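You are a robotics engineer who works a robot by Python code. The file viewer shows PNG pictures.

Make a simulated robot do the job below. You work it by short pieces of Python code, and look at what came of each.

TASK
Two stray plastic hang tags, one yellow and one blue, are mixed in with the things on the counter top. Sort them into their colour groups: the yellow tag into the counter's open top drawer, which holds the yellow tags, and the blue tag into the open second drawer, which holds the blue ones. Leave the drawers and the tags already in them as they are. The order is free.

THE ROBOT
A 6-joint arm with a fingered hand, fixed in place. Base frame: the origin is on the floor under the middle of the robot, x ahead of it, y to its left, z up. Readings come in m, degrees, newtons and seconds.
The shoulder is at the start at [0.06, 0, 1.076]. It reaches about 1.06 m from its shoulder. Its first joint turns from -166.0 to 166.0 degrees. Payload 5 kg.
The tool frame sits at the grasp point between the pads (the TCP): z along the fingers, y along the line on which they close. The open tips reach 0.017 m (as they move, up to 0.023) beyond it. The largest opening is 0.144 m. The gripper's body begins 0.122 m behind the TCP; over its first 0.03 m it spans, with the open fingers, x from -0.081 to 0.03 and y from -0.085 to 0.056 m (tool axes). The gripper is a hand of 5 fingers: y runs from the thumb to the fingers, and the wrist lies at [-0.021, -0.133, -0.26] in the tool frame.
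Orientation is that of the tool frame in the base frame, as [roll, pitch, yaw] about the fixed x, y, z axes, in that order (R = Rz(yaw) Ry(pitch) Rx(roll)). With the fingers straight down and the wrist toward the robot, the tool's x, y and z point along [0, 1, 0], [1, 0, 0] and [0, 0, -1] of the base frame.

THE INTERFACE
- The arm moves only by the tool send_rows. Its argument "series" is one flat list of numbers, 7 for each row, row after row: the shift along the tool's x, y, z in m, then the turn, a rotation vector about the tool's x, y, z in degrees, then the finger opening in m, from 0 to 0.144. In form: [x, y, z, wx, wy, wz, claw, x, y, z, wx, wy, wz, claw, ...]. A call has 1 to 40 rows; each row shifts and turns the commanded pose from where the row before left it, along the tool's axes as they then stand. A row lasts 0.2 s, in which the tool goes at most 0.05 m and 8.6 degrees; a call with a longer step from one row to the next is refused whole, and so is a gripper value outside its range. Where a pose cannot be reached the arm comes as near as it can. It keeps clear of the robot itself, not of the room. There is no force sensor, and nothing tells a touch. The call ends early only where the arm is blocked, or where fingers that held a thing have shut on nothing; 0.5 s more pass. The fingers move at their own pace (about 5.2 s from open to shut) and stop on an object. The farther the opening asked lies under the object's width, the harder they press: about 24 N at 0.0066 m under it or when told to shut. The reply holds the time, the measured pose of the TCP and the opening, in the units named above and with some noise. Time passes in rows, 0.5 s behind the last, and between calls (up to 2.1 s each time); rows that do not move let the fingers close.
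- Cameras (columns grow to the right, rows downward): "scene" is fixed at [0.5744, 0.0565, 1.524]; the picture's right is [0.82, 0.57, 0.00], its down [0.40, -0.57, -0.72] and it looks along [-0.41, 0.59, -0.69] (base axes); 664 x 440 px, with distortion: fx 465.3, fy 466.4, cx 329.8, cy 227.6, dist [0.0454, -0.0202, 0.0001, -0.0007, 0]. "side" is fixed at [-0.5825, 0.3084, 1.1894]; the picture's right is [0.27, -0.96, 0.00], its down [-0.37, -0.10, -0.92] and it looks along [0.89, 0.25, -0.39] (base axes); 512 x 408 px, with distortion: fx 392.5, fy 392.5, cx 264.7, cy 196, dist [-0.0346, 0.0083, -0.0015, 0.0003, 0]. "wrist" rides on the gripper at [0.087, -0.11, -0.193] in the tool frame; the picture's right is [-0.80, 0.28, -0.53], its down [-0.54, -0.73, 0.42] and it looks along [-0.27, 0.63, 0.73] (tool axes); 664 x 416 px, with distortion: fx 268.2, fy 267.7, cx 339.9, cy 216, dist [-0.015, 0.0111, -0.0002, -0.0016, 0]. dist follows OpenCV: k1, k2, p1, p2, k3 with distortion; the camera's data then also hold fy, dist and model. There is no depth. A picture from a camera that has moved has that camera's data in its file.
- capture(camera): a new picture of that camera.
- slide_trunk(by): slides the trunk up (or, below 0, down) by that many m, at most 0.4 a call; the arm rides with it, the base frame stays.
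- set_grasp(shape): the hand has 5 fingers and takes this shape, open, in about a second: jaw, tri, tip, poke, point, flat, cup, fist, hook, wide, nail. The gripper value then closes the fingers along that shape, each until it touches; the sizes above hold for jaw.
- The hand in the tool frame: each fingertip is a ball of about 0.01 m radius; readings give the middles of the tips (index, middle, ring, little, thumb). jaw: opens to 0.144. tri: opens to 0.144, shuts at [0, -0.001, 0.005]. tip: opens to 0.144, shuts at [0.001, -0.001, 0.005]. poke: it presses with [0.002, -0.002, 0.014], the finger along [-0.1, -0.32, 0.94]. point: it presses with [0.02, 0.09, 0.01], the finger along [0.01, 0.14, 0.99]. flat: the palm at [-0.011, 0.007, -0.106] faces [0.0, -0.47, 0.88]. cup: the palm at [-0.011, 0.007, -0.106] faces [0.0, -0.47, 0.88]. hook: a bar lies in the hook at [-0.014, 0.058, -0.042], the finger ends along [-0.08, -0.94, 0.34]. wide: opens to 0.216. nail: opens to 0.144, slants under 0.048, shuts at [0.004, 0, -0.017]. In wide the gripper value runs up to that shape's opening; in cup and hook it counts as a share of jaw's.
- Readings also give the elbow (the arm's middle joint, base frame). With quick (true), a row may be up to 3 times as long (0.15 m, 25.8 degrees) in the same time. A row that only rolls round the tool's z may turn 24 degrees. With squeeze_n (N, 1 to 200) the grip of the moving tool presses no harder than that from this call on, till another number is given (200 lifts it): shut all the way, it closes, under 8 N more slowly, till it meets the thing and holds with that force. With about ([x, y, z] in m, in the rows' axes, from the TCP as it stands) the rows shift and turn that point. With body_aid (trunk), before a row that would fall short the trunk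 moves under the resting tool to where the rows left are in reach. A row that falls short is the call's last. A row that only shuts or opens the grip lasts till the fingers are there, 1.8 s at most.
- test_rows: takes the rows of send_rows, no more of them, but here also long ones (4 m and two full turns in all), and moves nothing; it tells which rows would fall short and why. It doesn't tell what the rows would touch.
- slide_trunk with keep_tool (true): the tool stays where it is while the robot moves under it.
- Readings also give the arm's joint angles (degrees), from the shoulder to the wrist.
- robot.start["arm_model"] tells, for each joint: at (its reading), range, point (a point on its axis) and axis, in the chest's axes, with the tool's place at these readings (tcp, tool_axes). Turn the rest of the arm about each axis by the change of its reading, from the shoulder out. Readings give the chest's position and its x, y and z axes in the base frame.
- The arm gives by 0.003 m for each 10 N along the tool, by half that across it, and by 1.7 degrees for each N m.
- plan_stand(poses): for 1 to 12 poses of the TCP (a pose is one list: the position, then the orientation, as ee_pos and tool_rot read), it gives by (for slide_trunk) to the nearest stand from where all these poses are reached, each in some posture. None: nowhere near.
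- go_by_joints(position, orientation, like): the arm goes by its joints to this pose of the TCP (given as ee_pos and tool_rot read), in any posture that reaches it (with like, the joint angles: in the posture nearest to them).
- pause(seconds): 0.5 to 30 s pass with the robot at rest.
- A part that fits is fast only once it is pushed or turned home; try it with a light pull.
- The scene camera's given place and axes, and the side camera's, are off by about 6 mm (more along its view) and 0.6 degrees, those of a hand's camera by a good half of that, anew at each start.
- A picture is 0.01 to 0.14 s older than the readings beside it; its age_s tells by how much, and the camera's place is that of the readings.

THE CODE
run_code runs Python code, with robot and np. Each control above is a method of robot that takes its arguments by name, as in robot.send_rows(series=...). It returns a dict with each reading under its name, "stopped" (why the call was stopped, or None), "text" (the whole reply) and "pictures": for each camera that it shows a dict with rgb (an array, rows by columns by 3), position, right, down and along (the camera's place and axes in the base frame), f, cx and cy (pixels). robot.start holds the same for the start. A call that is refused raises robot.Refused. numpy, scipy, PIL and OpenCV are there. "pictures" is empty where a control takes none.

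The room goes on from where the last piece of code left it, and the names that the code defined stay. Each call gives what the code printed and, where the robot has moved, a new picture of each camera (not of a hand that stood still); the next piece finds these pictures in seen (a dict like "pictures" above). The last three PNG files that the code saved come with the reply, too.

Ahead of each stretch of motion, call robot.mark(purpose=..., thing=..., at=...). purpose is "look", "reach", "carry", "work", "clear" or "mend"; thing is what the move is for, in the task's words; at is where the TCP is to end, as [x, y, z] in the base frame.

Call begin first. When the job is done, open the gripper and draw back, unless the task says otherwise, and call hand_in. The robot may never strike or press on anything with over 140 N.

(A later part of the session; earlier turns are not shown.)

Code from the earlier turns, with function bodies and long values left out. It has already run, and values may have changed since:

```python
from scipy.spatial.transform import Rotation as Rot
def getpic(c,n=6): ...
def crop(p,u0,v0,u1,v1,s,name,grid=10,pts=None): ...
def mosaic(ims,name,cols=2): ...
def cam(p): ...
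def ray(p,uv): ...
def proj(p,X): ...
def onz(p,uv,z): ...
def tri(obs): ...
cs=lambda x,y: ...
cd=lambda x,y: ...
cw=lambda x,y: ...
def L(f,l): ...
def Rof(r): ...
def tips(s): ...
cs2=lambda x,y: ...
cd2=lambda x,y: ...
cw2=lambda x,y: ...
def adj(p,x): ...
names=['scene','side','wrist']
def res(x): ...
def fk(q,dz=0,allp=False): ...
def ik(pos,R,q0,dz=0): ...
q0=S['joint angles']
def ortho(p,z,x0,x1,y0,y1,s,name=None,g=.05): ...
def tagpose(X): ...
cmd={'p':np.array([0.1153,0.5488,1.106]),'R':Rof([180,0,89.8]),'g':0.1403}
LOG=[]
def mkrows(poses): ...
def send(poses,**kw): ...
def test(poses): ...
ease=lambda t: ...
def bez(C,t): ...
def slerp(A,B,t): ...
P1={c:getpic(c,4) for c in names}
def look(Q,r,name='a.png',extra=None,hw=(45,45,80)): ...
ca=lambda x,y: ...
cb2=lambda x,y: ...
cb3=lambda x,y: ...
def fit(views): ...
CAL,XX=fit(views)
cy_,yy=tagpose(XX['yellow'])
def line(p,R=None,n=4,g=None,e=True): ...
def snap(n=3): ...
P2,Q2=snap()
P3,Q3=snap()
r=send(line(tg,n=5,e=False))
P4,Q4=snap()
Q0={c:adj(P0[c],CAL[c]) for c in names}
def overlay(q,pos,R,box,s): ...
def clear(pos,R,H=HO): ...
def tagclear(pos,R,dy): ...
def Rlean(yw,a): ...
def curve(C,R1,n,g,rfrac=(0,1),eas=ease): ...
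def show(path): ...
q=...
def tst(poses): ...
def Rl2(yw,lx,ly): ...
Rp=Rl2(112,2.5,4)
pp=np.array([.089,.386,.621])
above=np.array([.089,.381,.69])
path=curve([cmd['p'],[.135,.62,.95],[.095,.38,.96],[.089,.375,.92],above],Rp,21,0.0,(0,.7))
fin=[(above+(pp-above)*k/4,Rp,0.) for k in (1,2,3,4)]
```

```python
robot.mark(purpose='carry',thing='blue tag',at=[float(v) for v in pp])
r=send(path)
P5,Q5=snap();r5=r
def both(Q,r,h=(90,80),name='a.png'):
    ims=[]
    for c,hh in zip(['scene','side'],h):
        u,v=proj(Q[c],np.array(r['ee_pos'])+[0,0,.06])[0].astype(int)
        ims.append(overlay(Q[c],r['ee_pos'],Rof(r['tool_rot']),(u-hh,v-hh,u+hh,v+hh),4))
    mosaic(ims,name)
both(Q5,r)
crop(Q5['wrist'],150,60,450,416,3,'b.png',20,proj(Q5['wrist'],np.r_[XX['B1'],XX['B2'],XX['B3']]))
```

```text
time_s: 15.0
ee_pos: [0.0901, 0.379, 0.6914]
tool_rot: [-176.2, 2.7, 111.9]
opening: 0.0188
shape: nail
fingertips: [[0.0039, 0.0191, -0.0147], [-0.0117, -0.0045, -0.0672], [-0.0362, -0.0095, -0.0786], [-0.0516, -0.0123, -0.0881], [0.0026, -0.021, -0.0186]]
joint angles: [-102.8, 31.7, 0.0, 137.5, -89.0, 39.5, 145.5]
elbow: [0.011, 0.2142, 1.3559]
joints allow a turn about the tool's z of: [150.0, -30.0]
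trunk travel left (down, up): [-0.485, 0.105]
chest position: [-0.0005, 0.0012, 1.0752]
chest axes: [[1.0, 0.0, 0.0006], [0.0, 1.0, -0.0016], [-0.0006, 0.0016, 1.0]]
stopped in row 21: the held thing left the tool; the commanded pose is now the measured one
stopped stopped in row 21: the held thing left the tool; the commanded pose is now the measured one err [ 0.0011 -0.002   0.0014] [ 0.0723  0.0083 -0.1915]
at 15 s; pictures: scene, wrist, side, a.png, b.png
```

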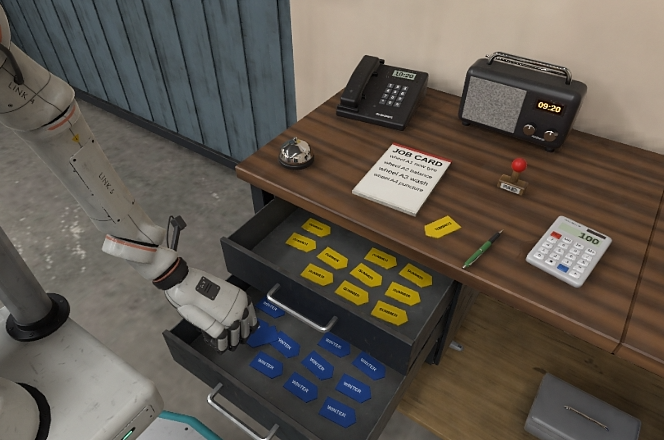

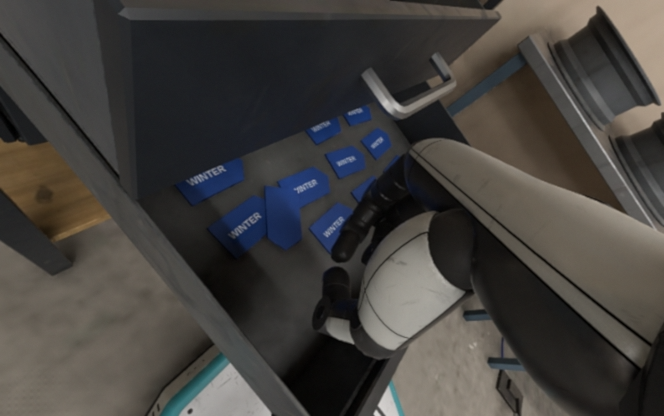

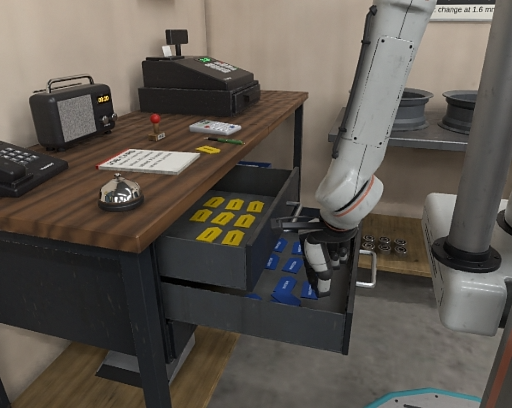

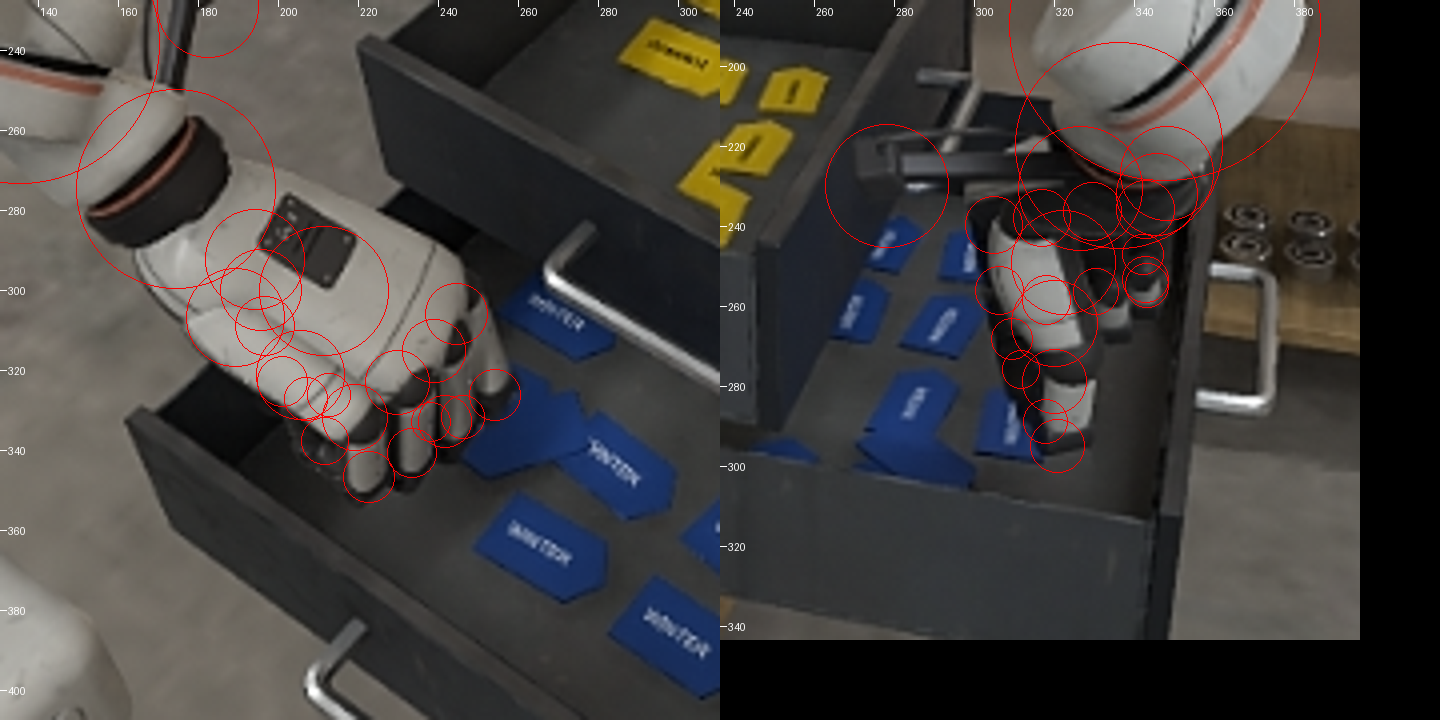

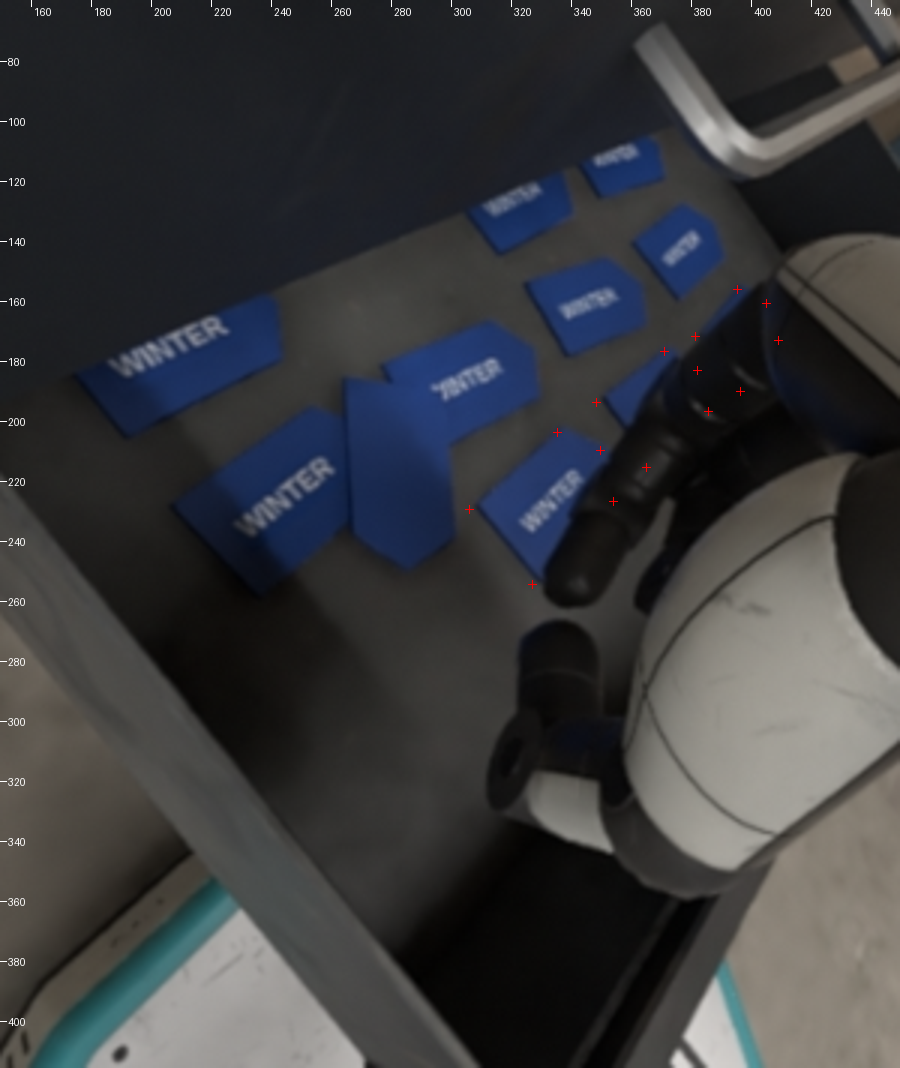

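```python
cmd['p']=np.array(r['ee_pos']);cmd['R']=Rof(r['tool_rot'])
P6,Q6=snap()
mosaic([ortho(Q0['scene'],.6253,-.03,.47,.29,.57,.0007),ortho(Q6['scene'],.6253,-.03,.47,.29,.57,.0007),ortho(Q6['wrist'],.6253,-.03,.47,.29,.57,.0007),crop(Q6['wrist'],290,200,400,340,3,None)],'a.png')
for a in [2,3,4,5,6,8]:
    R=Rlean(yy,a);p=np.array([cy_[0],cy_[1],.88])-R@[.002,-.0008,-.0045]
    print(a,p,[ (ik(p+[0,0,h],R,q0)[0].round(0).tolist(),round(ik(p+[0,0,h],R,q0)[1],3)) for h in (0,.05)])
print([list(l['pictures']) for l in LOG])
mosaic([crop(q,290,205,375,320,7,None) for q in (Q2['wrist'],Q3['wrist'],Q4['wrist'])],'b.png',3)
mosaic([crop(Q3['side'],140,162,195,197,14,None),crop(Q4['side'],137,145,192,180,14,None),crop(Q3['scene'],305,170,360,205,14,None),crop(Q4['scene'],305,155,360,190,14,None)],'c.png')
```

```text
2 [0.3793 0.7275 0.8754] [([-76.0, 79.0, 0.0, 12.0, -74.0, 114.0, 64.0], np.float64(0.459)), ([-76.0, 76.0, 0.0, 12.0, -77.0, 118.0, 59.0], np.float64(0.907))]
3 [0.3793 0.7276 0.8754] [([-76.0, 79.0, 0.0, 12.0, -74.0, 113.0, 64.0], np.float64(0.208)), ([-76.0, 76.0, 0.0, 12.0, -76.0, 117.0, 60.0], np.float64(0.532))]
4 [0.3793 0.7276 0.8754] [([-76.0, 79.0, 0.0, 12.0, -74.0, 113.0, 65.0], np.float64(0.055)), ([-76.0, 76.0, 0.0, 12.0, -76.0, 117.0, 61.0], np.float64(0.256))]
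5 [0.3794 0.7277 0.8753] [([-76.0, 79.0, 0.0, 12.0, -74.0, 112.0, 66.0], np.float64(0.0)), ([-76.0, 76.0, 0.0, 12.0, -76.0, 116.0, 62.0], np.float64(0.081))]
6 [0.3794 0.7278 0.8753] [([-76.0, 73.0, 0.0, 24.0, -71.0, 105.0, 74.0], np.float64(0.0)), ([-76.0, 76.0, 0.0, 12.0, -76.0, 116.0, 63.0], np.float64(0.004))]
8 [0.3795 0.7279 0.8753] [([-77.0, 68.0, 0.0, 33.0, -68.0, 99.0, 81.0], np.float64(0.0)), ([-77.0, 67.0, 0.0, 28.0, -71.0, 105.0, 74.0], np.float64(0.0))]
[[], [], [], [], [], []]
at 15 s; pictures: a.png, b.png, c.png
```

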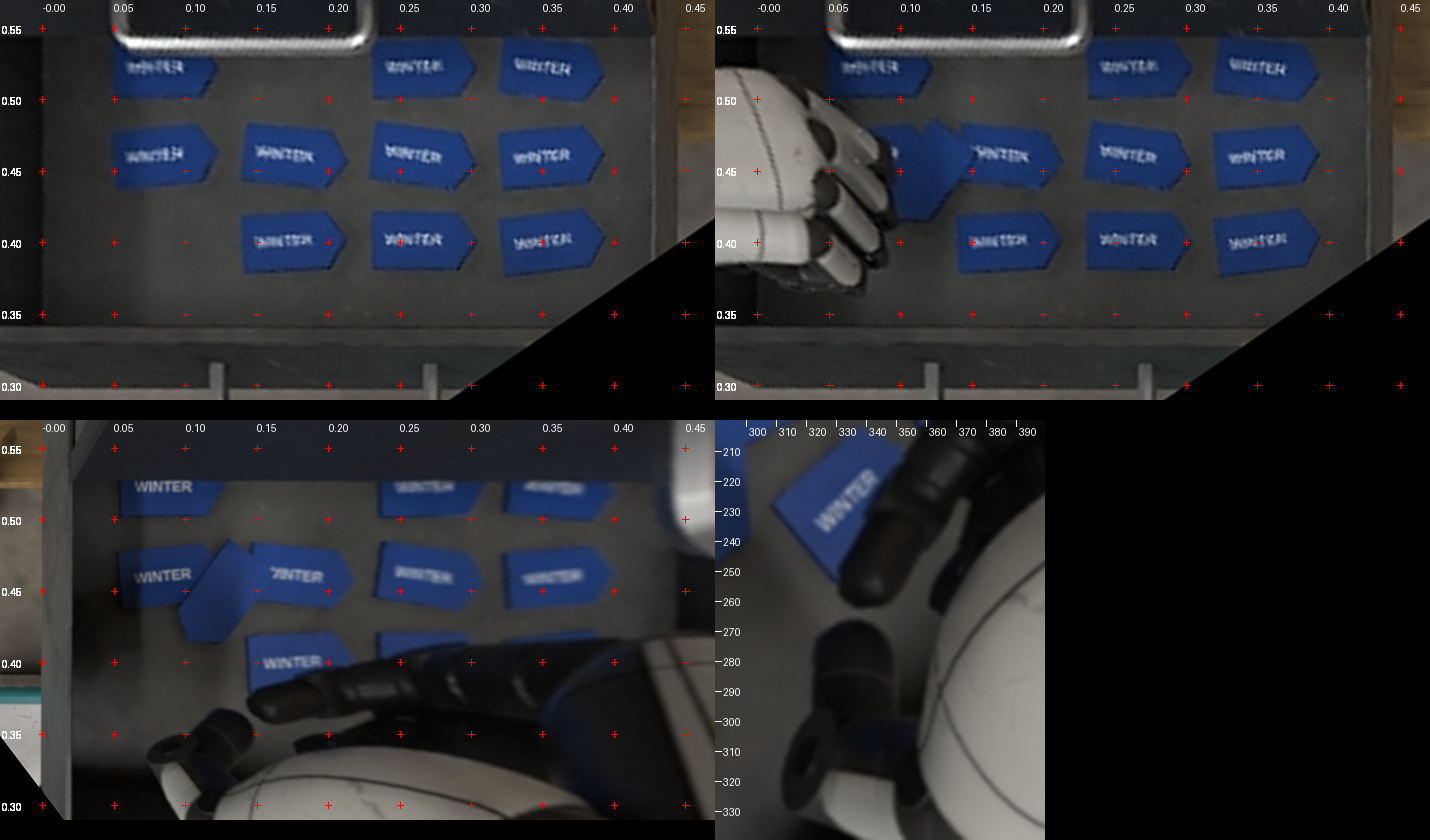

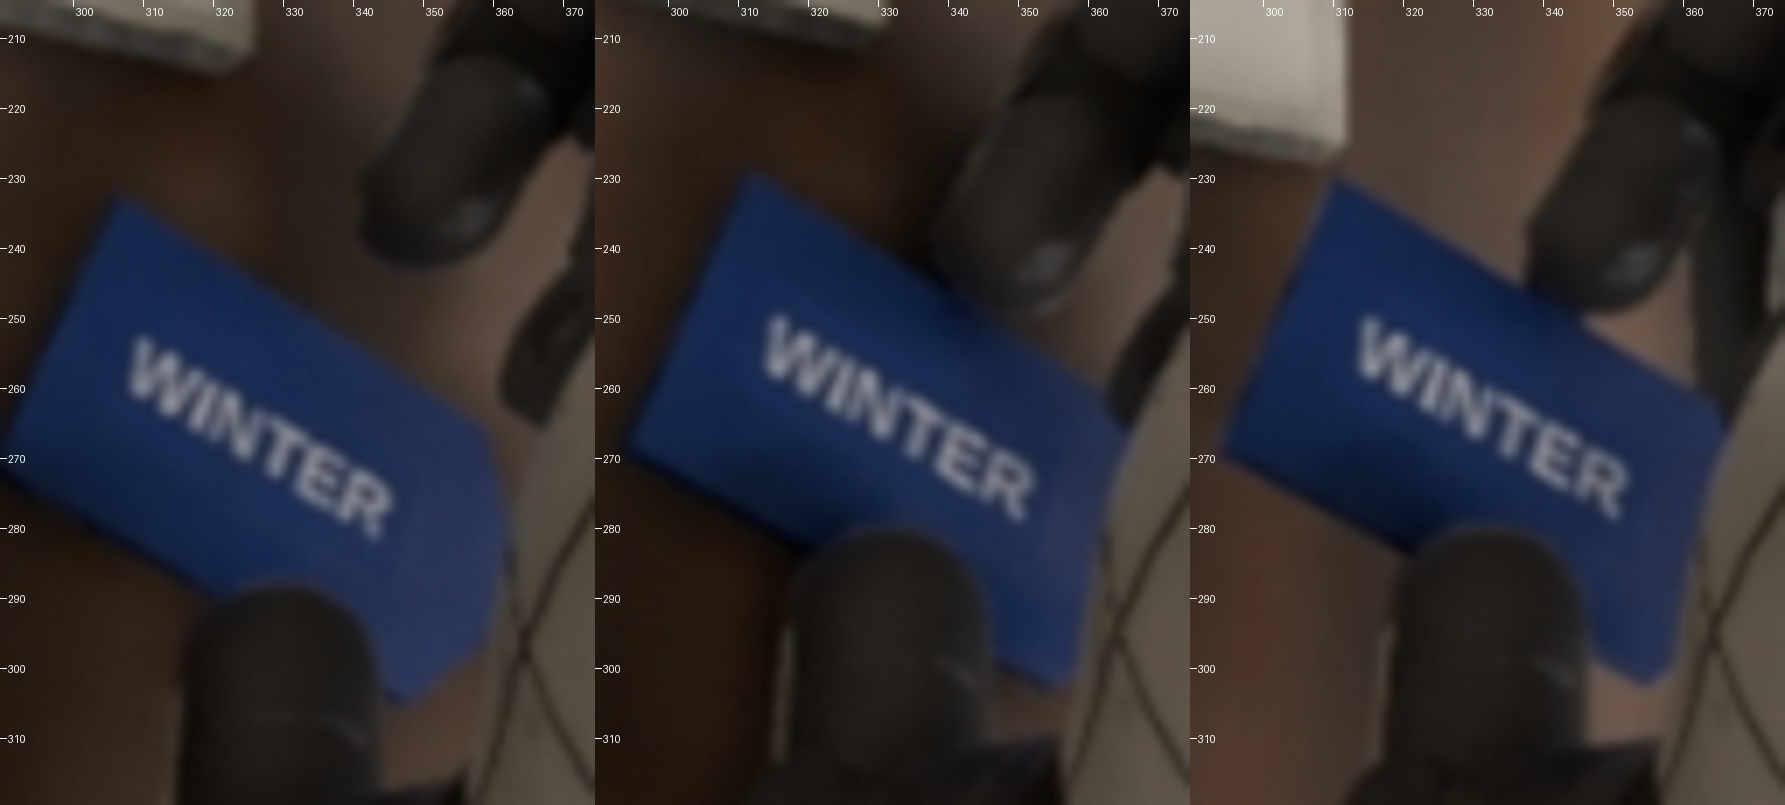

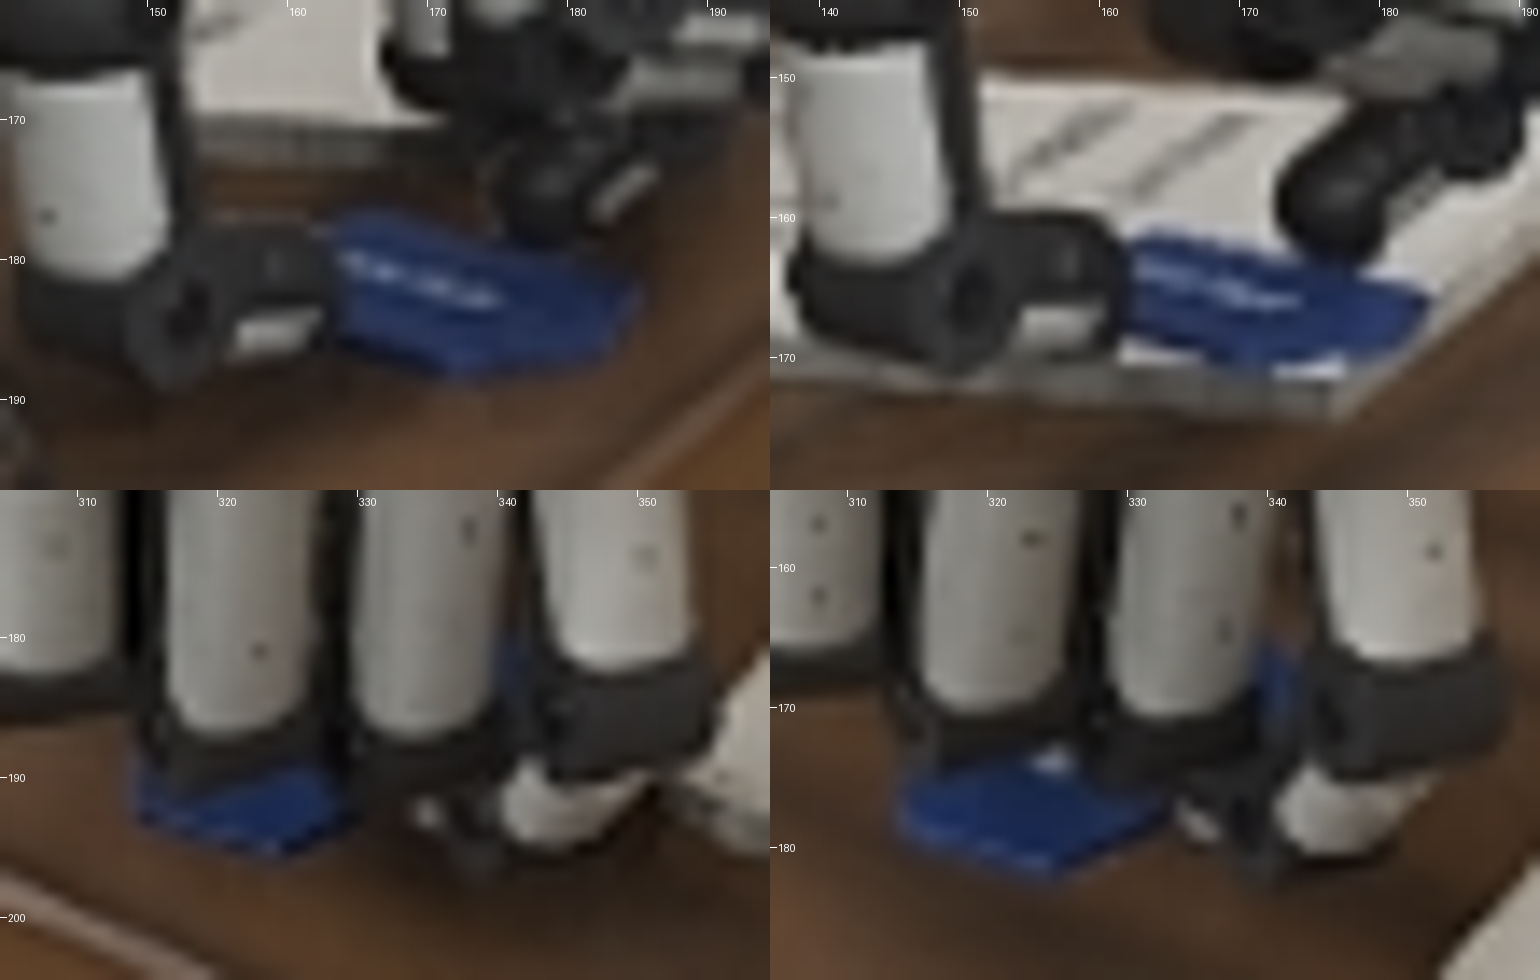

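```python
r1=LOG[0];Q1={c:adj(P1[c],CAL[c]) for c in names}
def intool(q,rr,uv,xt):
    c,d=ray(q,uv);R=Rof(rr['tool_rot']);c=R.T@(c-rr['ee_pos']);d=R.T@d;return c+d*(xt-c[0])/d[0]
for w in [.008,.010,.012,.014]:
    print(w,intool(Q1['wrist'],r1,(311.3,339.8),.003+w),intool(Q1['side'],r1,(147.2,160.9),.003-w))
print('disc ends',intool(Q1['wrist'],r1,(307,358.5),.014),intool(Q1['wrist'],r1,(316.5,321.5),.014),intool(Q1['wrist'],r1,(302.5,347),.014))
Ry=Rlean(yy,7);py=np.array([cy_[0],cy_[1],.88])-Ry@[.002,-.0008,-.0045]
E=np.array([XX['misc'][5]+(XX['misc'][4]-XX['misc'][5])*t for t in np.linspace(0,.25,6)])
print((E-py)@Ry)
mosaic([ortho(Q0['scene'],.889,.28,.48,.66,.82,.0003,g=.02),ortho(Q2['wrist'],.889,.28,.48,.66,.82,.0003,g=.02)],'a.png')
```

```text
0.008 [ 0.011  -0.065  -0.0265] [-0.005  -0.0565 -0.0251]
0.01 [ 0.013  -0.0662 -0.031 ] [-0.007  -0.0581 -0.0259]
0.012 [ 0.015  -0.0674 -0.0356] [-0.009  -0.0596 -0.0266]
0.014 [ 0.017  -0.0686 -0.0401] [-0.011  -0.0611 -0.0274]
disc ends [ 0.014  -0.0778 -0.0362] [ 0.014  -0.0551 -0.0316] [ 0.014  -0.0705 -0.0239]
[[-0.0216 -0.0527 -0.0165]
 [-0.0128 -0.0575 -0.0154]
 [-0.004  -0.0624 -0.0144]
 [ 0.0049 -0.0673 -0.0133]
 [ 0.0137 -0.0722 -0.0123]
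 [ 0.0226 -0.0771 -0.0112]]
at 15 s; pictures: a.png
```

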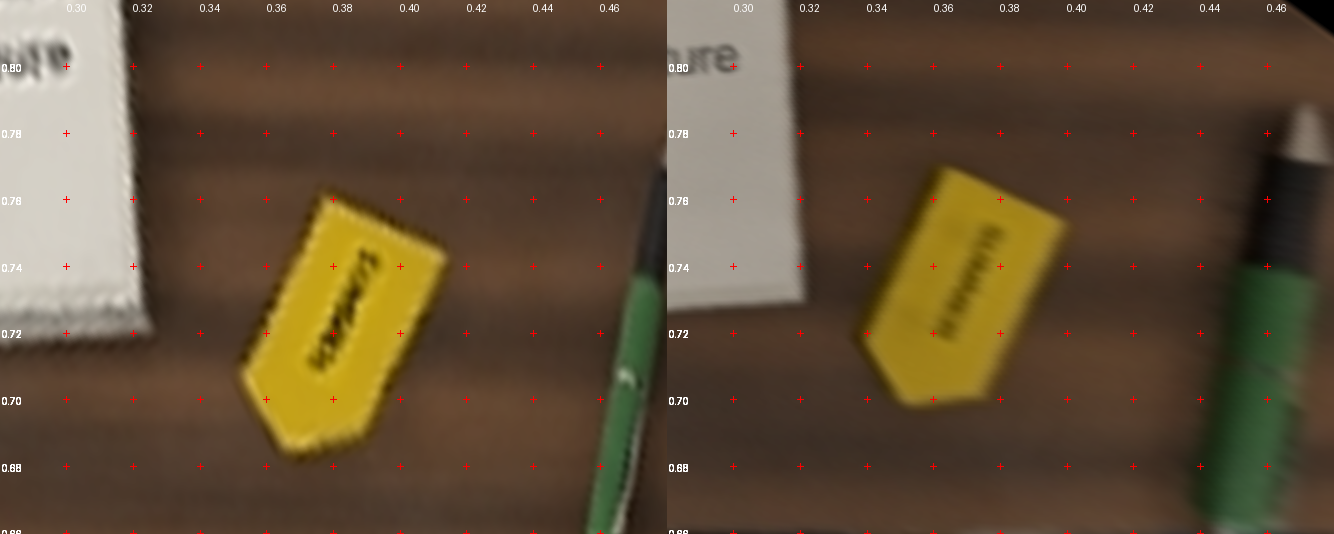

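```python
Ry=Rlean(65.3,7);py=np.array([cy_[0],cy_[1],.88])-Ry@[.002,-.0022,-.0045]
prey=py+[0,0,.022]
def chain(segs):
    return np.concatenate([[bez(C,t) for t in np.linspace(0,1,200)] for C in segs])
def along(Pn,R1,n,g,rfrac=(0,1),eas=ease):
    s=np.r_[0,np.cumsum(np.linalg.norm(np.diff(Pn,axis=0),axis=1))];out=[]
    for k in range(1,n+1):
        d=eas(k/n)*s[-1];f=ease(np.clip((k/n-rfrac[0])/(rfrac[1]-rfrac[0]),0,1))
        out.append((np.array([np.interp(d,s,Pn[:,i]) for i in range(3)]),slerp(cmd['R'],R1,f),g))
    return out
p0=cmd['p'];mid=np.array([.2,.52,.945])
Pn=chain([[p0,[.089,.376,.88],[.12,.42,.945],mid],[mid,[.28,.62,.945],[.372,.72,.95],prey]])
path=along(Pn,Ry,23,0.048,(.3,.85))
show(path);test(path+[(py,Ry,.048)])
```

```text
[0.09  0.379 0.695] sside (0.019, 1) [-103.   31.    0.  137.  -88.   40.  144.] 0.0
[0.09  0.379 0.705] handle (0.02, 8) [-103.   29.    0.  138.  -86.   40.  142.] 0.0
[0.09  0.379 0.722] handle (0.024, 8) [-103.   26.    0.  139.  -83.   41.  137.] 0.0
[0.091 0.379 0.744] handle (0.02, 7) [-103.   22.    0.  139.  -79.   42.  132.] 0.0
[0.092 0.381 0.77 ] handle (0.021, 7) [-102.   17.    0.  140.  -74.   44.  124.] 0.0
[0.094 0.384 0.801] handle (0.035, 6) [-102.   12.    0.  140.  -70.   47.  116.] 0.0
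[0.099 0.39  0.834] handle (0.055, 6) [-101.    7.    0.  139.  -66.   50.  107.] 0.0
[0.107 0.401 0.869] tfront (0.075, 6) [-99.   4.   0. 136. -63.  55. 100.] 0.0
[0.121 0.419 0.901] tfront (0.089, 5) [-97.   2.   0. 132. -61.  59.  94.] 0.0
[0.141 0.445 0.926] tfront (0.102, 5) [-95.   4.   0. 126. -61.  63.  90.] 0.0
[0.165 0.476 0.94 ] tfront (0.112, 5) [-92.   8.   0. 119. -61.  66.  89.] 0.0
[0.192 0.509 0.945] tfront (0.118, 5) [-89.  13.   0. 112. -61.  69.  89.] 0.0
[0.218 0.542 0.945] counter (0.12, 5) [-87.  19.   0. 104. -62.  72.  90.] 0.0
[0.244 0.574 0.945] counter (0.095, 1) [-85.  25.   0.  96. -63.  75.  90.] 0.0
[0.27  0.604 0.945] counter (0.077, 1) [-83.  31.   0.  87. -63.  80.  90.] 0.0
[0.294 0.632 0.944] counter (0.071, 1) [-81.  37.   0.  77. -64.  84.  90.] 0.0
[0.317 0.658 0.941] counter (0.066, 5) [-80.  43.   0.  68. -65.  89.  88.] 0.0
[0.337 0.681 0.937] counter (0.062, 5) [-79.  50.   0.  57. -66.  94.  85.] 0.0
[0.355 0.7   0.93 ] counter (0.055, 5) [-78.  56.   0.  47. -68.  98.  82.] 0.0
[0.368 0.715 0.921] counter (0.046, 5) [-77.  62.   0.  38. -69. 101.  79.] 0.0
[0.377 0.723 0.91 ] counter (0.035, 5) [-77.  66.   0.  32. -70. 103.  76.] 0.0
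[0.38  0.727 0.901] counter (0.026, 5) [-76.  68.   0.  29. -70. 103.  75.] 0.0
[0.381 0.727 0.897] counter (0.023, 5) [-76.  69.   0.  28. -70. 103.  75.] 0.0
max step 0.04240447990610383 5.6485103609034955 24
every row is in reach
fingertips at the last pose, as now bent (base frame): [[0.391, 0.726, 0.89], [0.367, 0.711, 0.94], [0.352, 0.69, 0.949], [0.343, 0.676, 0.956], [0.366, 0.735, 0.893]]
at 15 s; pictures: scene, wrist, side
```

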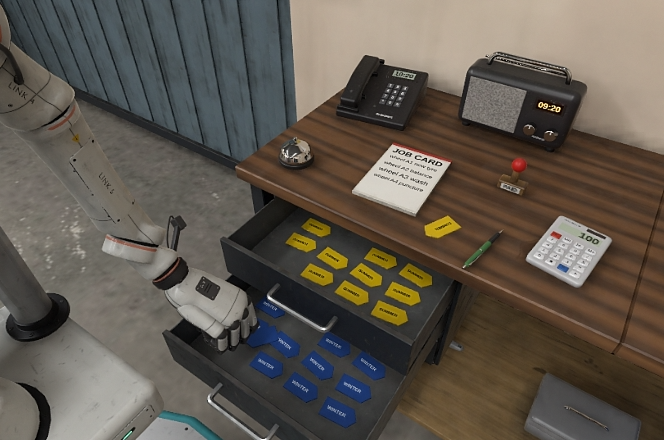

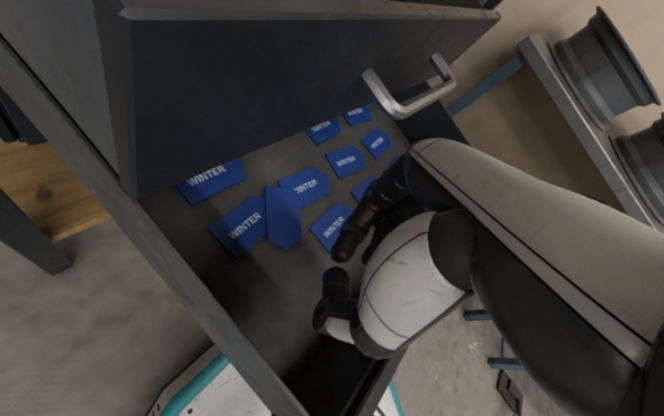

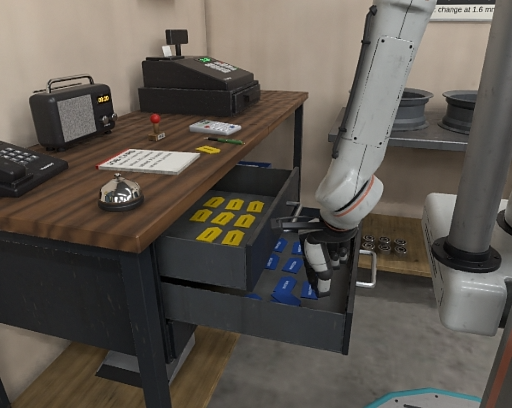

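```python
robot.mark(purpose='reach',thing='yellow tag',at=[float(v) for v in py])
r=send(path)
P7,Q7=snap();r7=r;look(Q7,r,extra=np.r_[XX['yellow'],XX['misc'][5:6]],hw=(40,32,64))
print((XX['yellow']-r['ee_pos'])@Rof(r['tool_rot']))
```

```text
time_s: 21.0
ee_pos: [0.3798, 0.7294, 0.8969]
tool_rot: [179.8, -7.2, 65.4]
opening: 0.0447
shape: nail
fingertips: [[0.0018, 0.0336, -0.0162], [-0.0117, -0.0045, -0.0672], [-0.0362, -0.0095, -0.0786], [-0.0516, -0.0123, -0.0881], [0.002, -0.0347, -0.0181]]
joint angles: [-76.5, 67.6, 0.0, 30.7, -69.6, 101.9, 76.7]
elbow: [0.1368, 0.3348, 1.1716]
joints allow a turn about the tool's z of: [0.0, -80.0]
trunk travel left (down, up): [-0.485, 0.105]
chest position: [0.0002, 0.0029, 1.0749]
chest axes: [[1.0, 0.0, -0.0003], [0.0, 1.0, -0.0027], [0.0003, 0.0027, 1.0]]
stopped None err [-0.0009  0.0021 -0.0004] [ 0.099  -0.2638  0.0753]
[[ 0.0319 -0.0208  0.018 ]
 [ 0.0313  0.0204  0.0179]
 [-0.0284  0.0195  0.0104]
 [-0.0416 -0.001   0.0089]
 [-0.0283 -0.0211  0.0105]]
at 21 s; pictures: scene, wrist, side, a.png
```

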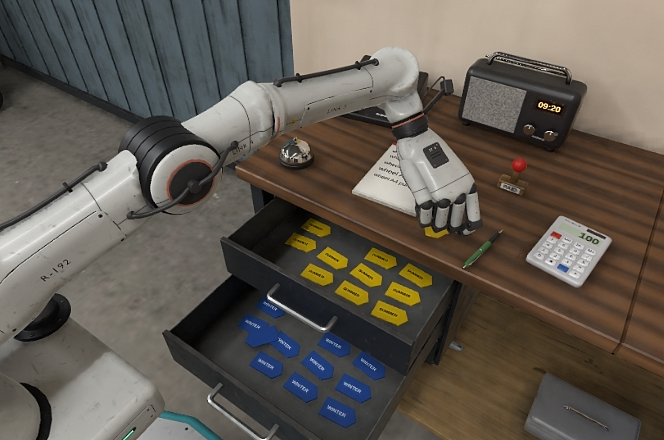

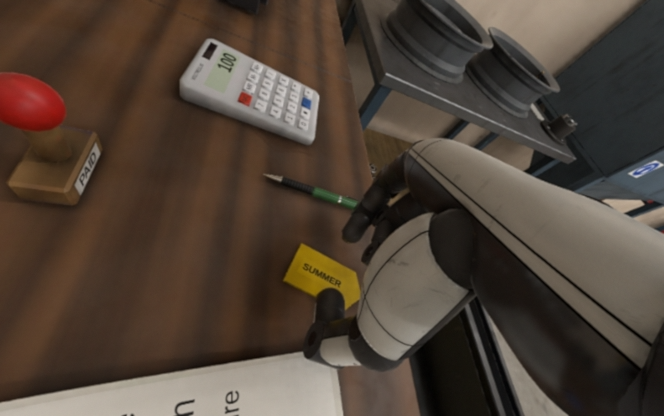

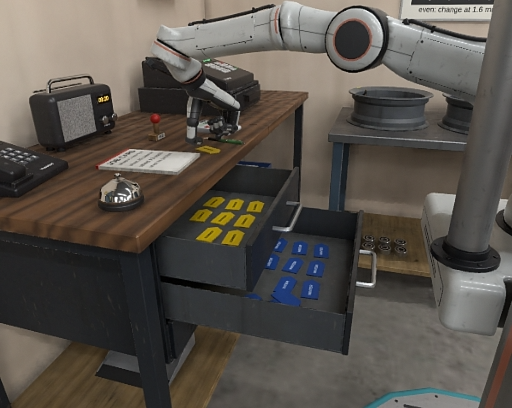

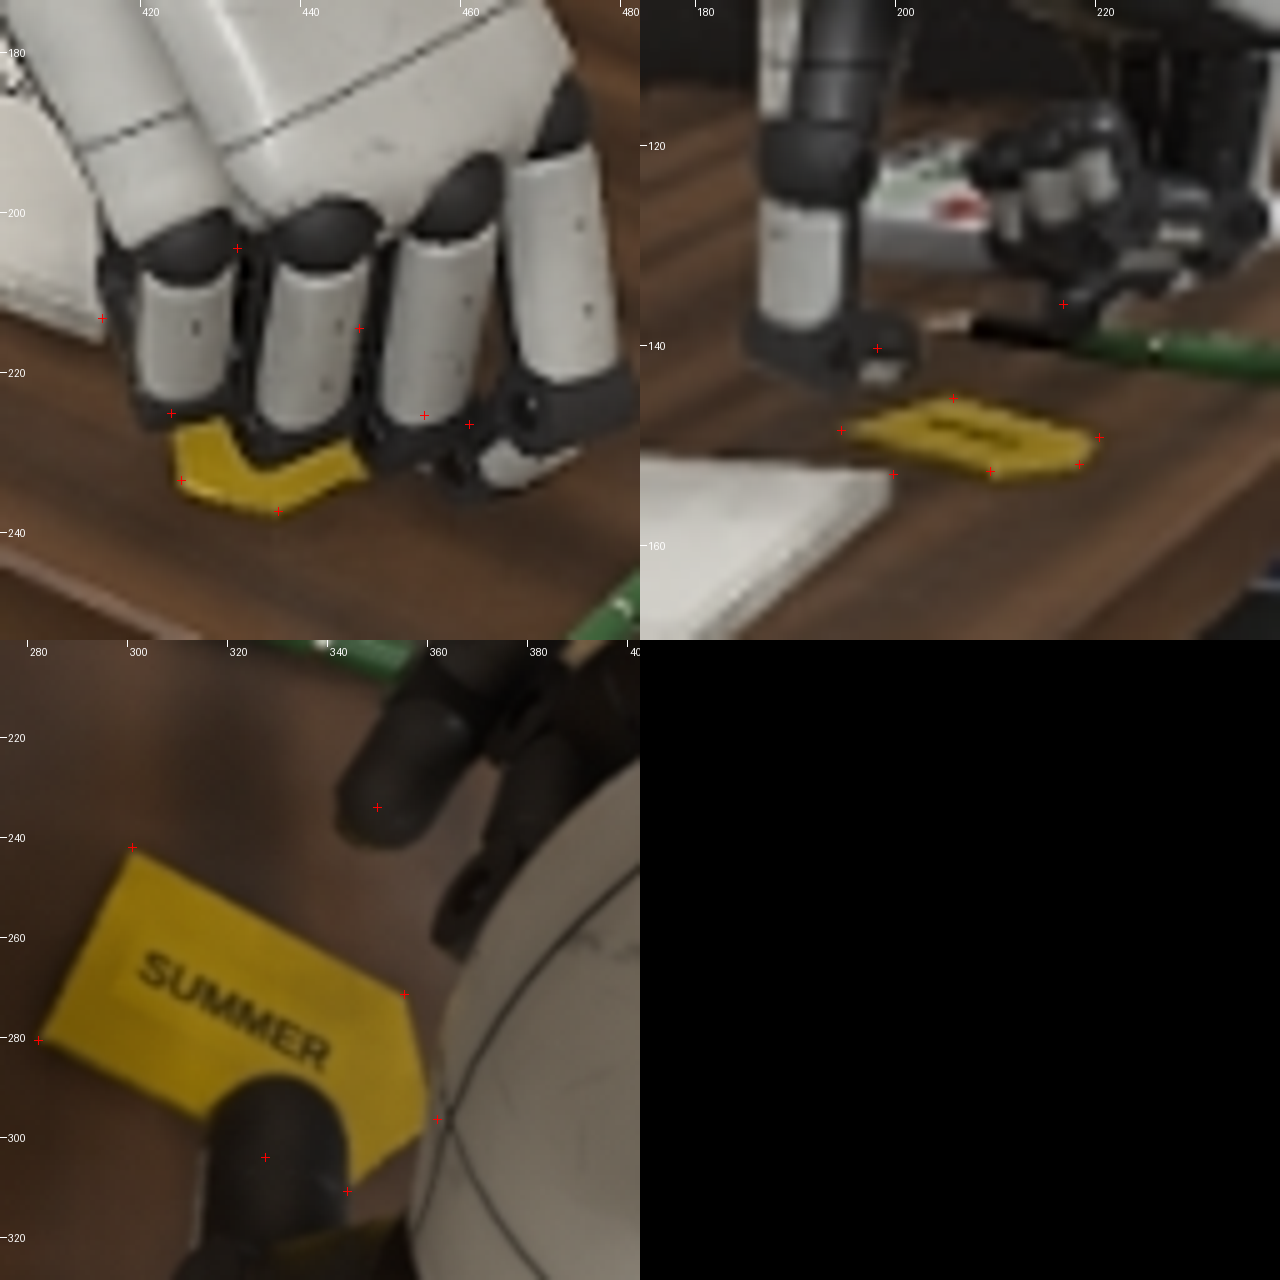

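```python
tg=py+[.0009,-.002,-.0026]
r=send(line(tg,n=4))
P8,Q8=snap();r8=r;look(Q8,r,extra=np.r_[XX['yellow'],XX['misc'][5:6]],hw=(40,26,80))
```

```text
time_s: 22.3
ee_pos: [0.3799, 0.7255, 0.8736]
tool_rot: [179.9, -7.1, 65.3]
opening: 0.0447
shape: nail
fingertips: [[0.0018, 0.0336, -0.0162], [-0.0117, -0.0045, -0.0672], [-0.0362, -0.0095, -0.0786], [-0.0516, -0.0123, -0.0881], [0.002, -0.0347, -0.0181]]
joint angles: [-76.4, 67.1, 0.0, 34.7, -68.0, 97.9, 80.6]
elbow: [0.1402, 0.3335, 1.175]
joints allow a turn about the tool's z of: [0.0, -80.0]
trunk travel left (down, up): [-0.485, 0.105]
chest position: [0.0001, 0.0027, 1.0749]
chest axes: [[1.0, 0.0, -0.0002], [0.0, 1.0, -0.0025], [0.0002, 0.0025, 1.0]]
stopped None err [-0.0017  0.0002  0.0009] [ 0.0494 -0.132  -0.0123]
at 22 s; pictures: scene, wrist, side, a.png
```

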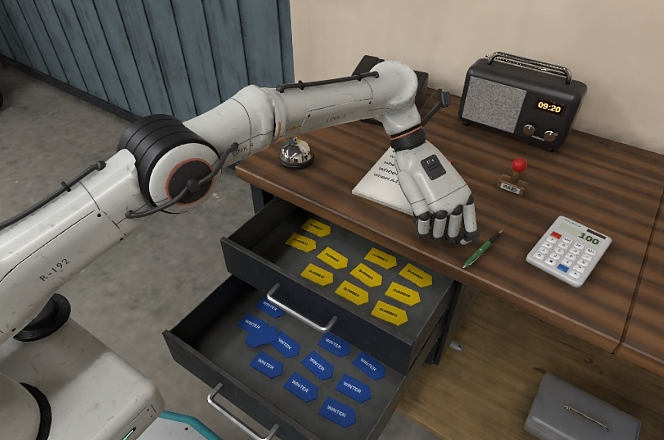

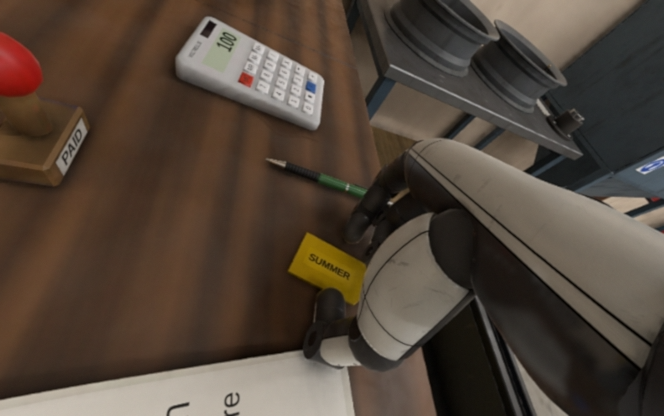

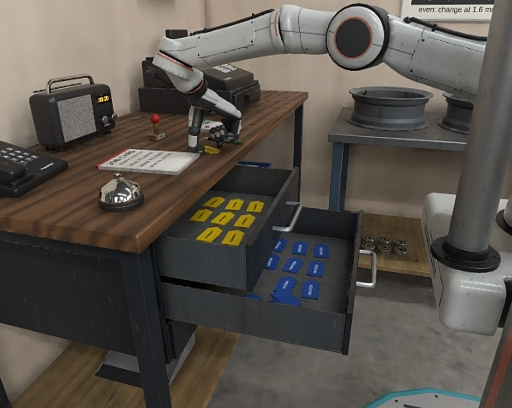

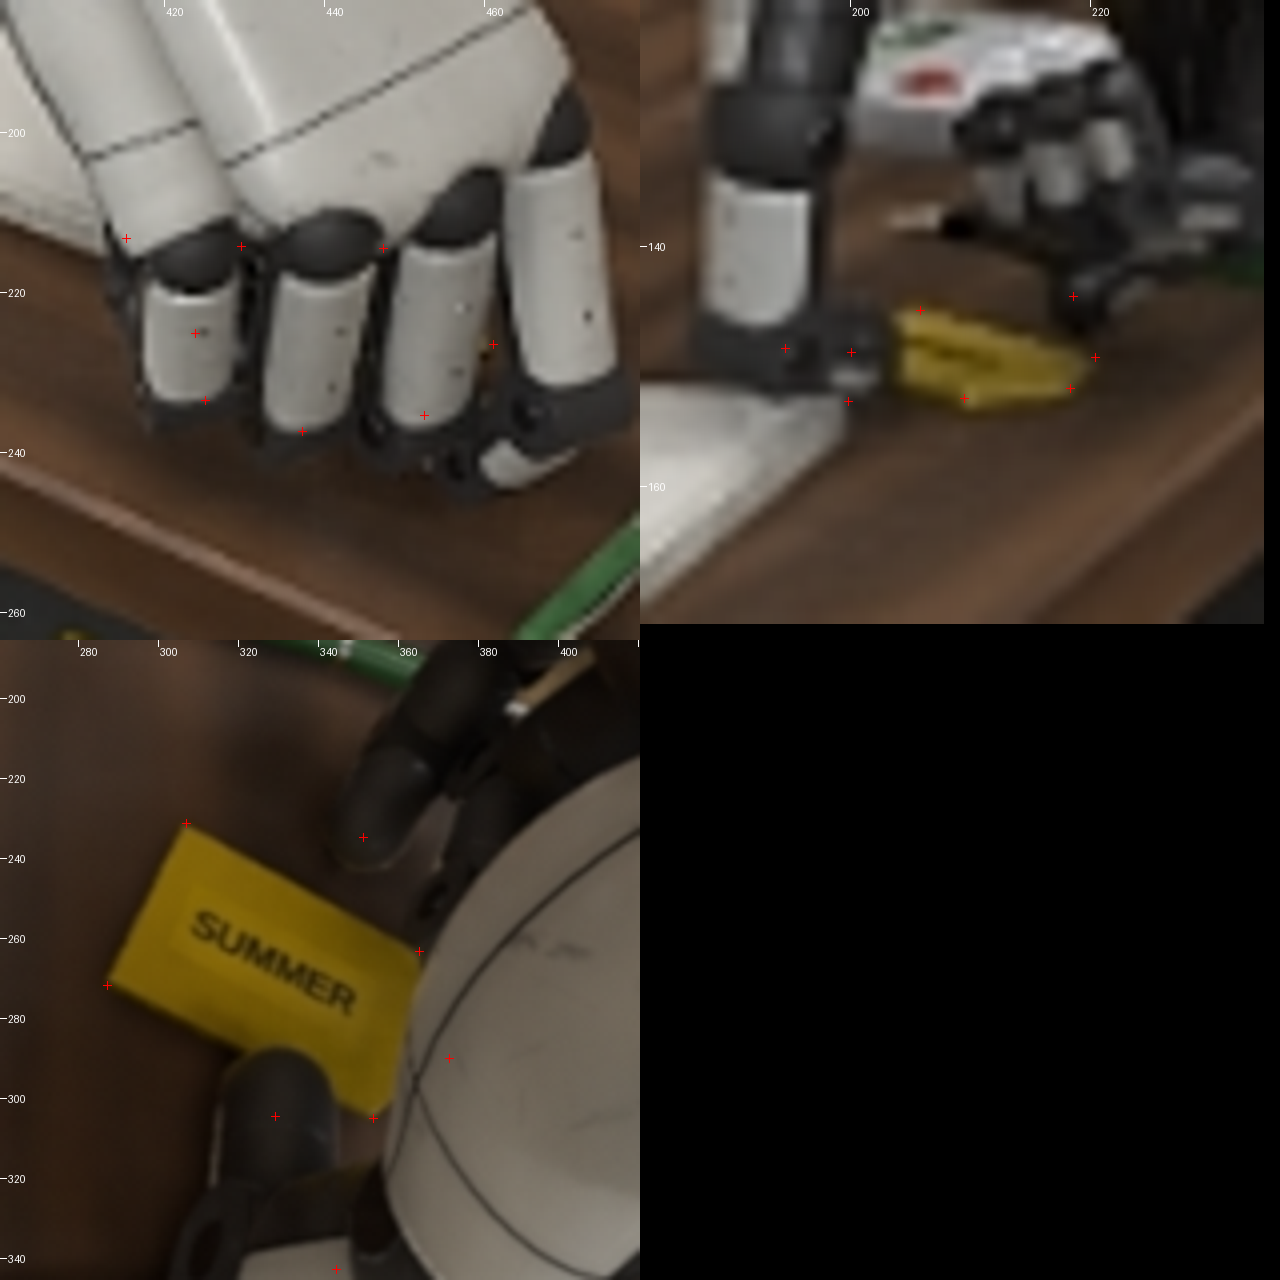

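```python
r=send([(cmd['p'],cmd['R'],0.0)],squeeze_n=3)
P9,Q9=snap(2);r9=r
ims=[crop(Q8['wrist'],280,205,375,320,6,None),crop(Q9['wrist'],280,205,375,320,6,None)]
if 0.029<r['opening']<0.0352:
    tg=cmd['p']+[0,0,0.024]
    robot.mark(purpose='carry',thing='yellow tag',at=[float(v) for v in tg])
    r=send(line(tg,n=3,e=False))
    P10,Q10=snap(2);r10=r;ims.append(crop(Q10['wrist'],280,205,375,320,6,None))
    look(Q10,r,extra=XX['yellow'],hw=(40,26,64))
mosaic(ims,'b.png',3)
```

```text
time_s: 23.8
ee_pos: [0.3796, 0.7254, 0.874]
tool_rot: [-180.0, -7.2, 65.2]
opening: 0.0313
shape: nail
fingertips: [[0.0027, 0.0255, -0.0147], [-0.0114, -0.0052, -0.0722], [-0.0351, -0.0104, -0.0852], [-0.0501, -0.01, -0.093], [0.0029, -0.0286, -0.0179]]
joint angles: [-76.4, 67.1, 0.0, 34.6, -67.9, 98.0, 80.6]
elbow: [0.1402, 0.3335, 1.175]
joints allow a turn about the tool's z of: [0.0, -80.0]
trunk travel left (down, up): [-0.485, 0.105]
chest position: [-0.0, 0.0027, 1.0749]
chest axes: [[1.0, -0.0001, -0.0001], [0.0001, 1.0, -0.0025], [0.0001, 0.0025, 1.0]]
stopped None err [-0.002   0.0001  0.0013] [ 0.1816 -0.0837 -0.1   ]
time_s: 24.8
ee_pos: [0.3812, 0.7263, 0.8954]
tool_rot: [179.9, -7.1, 65.3]
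opening: 0.0308
shape: nail
fingertips: [[0.0027, 0.0255, -0.0147], [-0.0121, -0.0054, -0.0746], [-0.0355, -0.0092, -0.085], [-0.0521, -0.0106, -0.0938], [0.0029, -0.0286, -0.0179]]
joint angles: [-76.4, 66.2, 0.0, 33.2, -69.1, 100.6, 78.0]
elbow: [0.1385, 0.3312, 1.1846]
joints allow a turn about the tool's z of: [0.0, -80.0]
trunk travel left (down, up): [-0.485, 0.105]
chest position: [0.0002, 0.0029, 1.0748]
chest axes: [[1.0, 0.0, -0.0003], [0.0, 1.0, -0.0027], [0.0003, 0.0027, 1.0]]
stopped None err [-0.0004  0.001  -0.0013] [ 0.0494 -0.132  -0.0123]
at 25 s; pictures: scene, wrist, side, a.png, b.png
```

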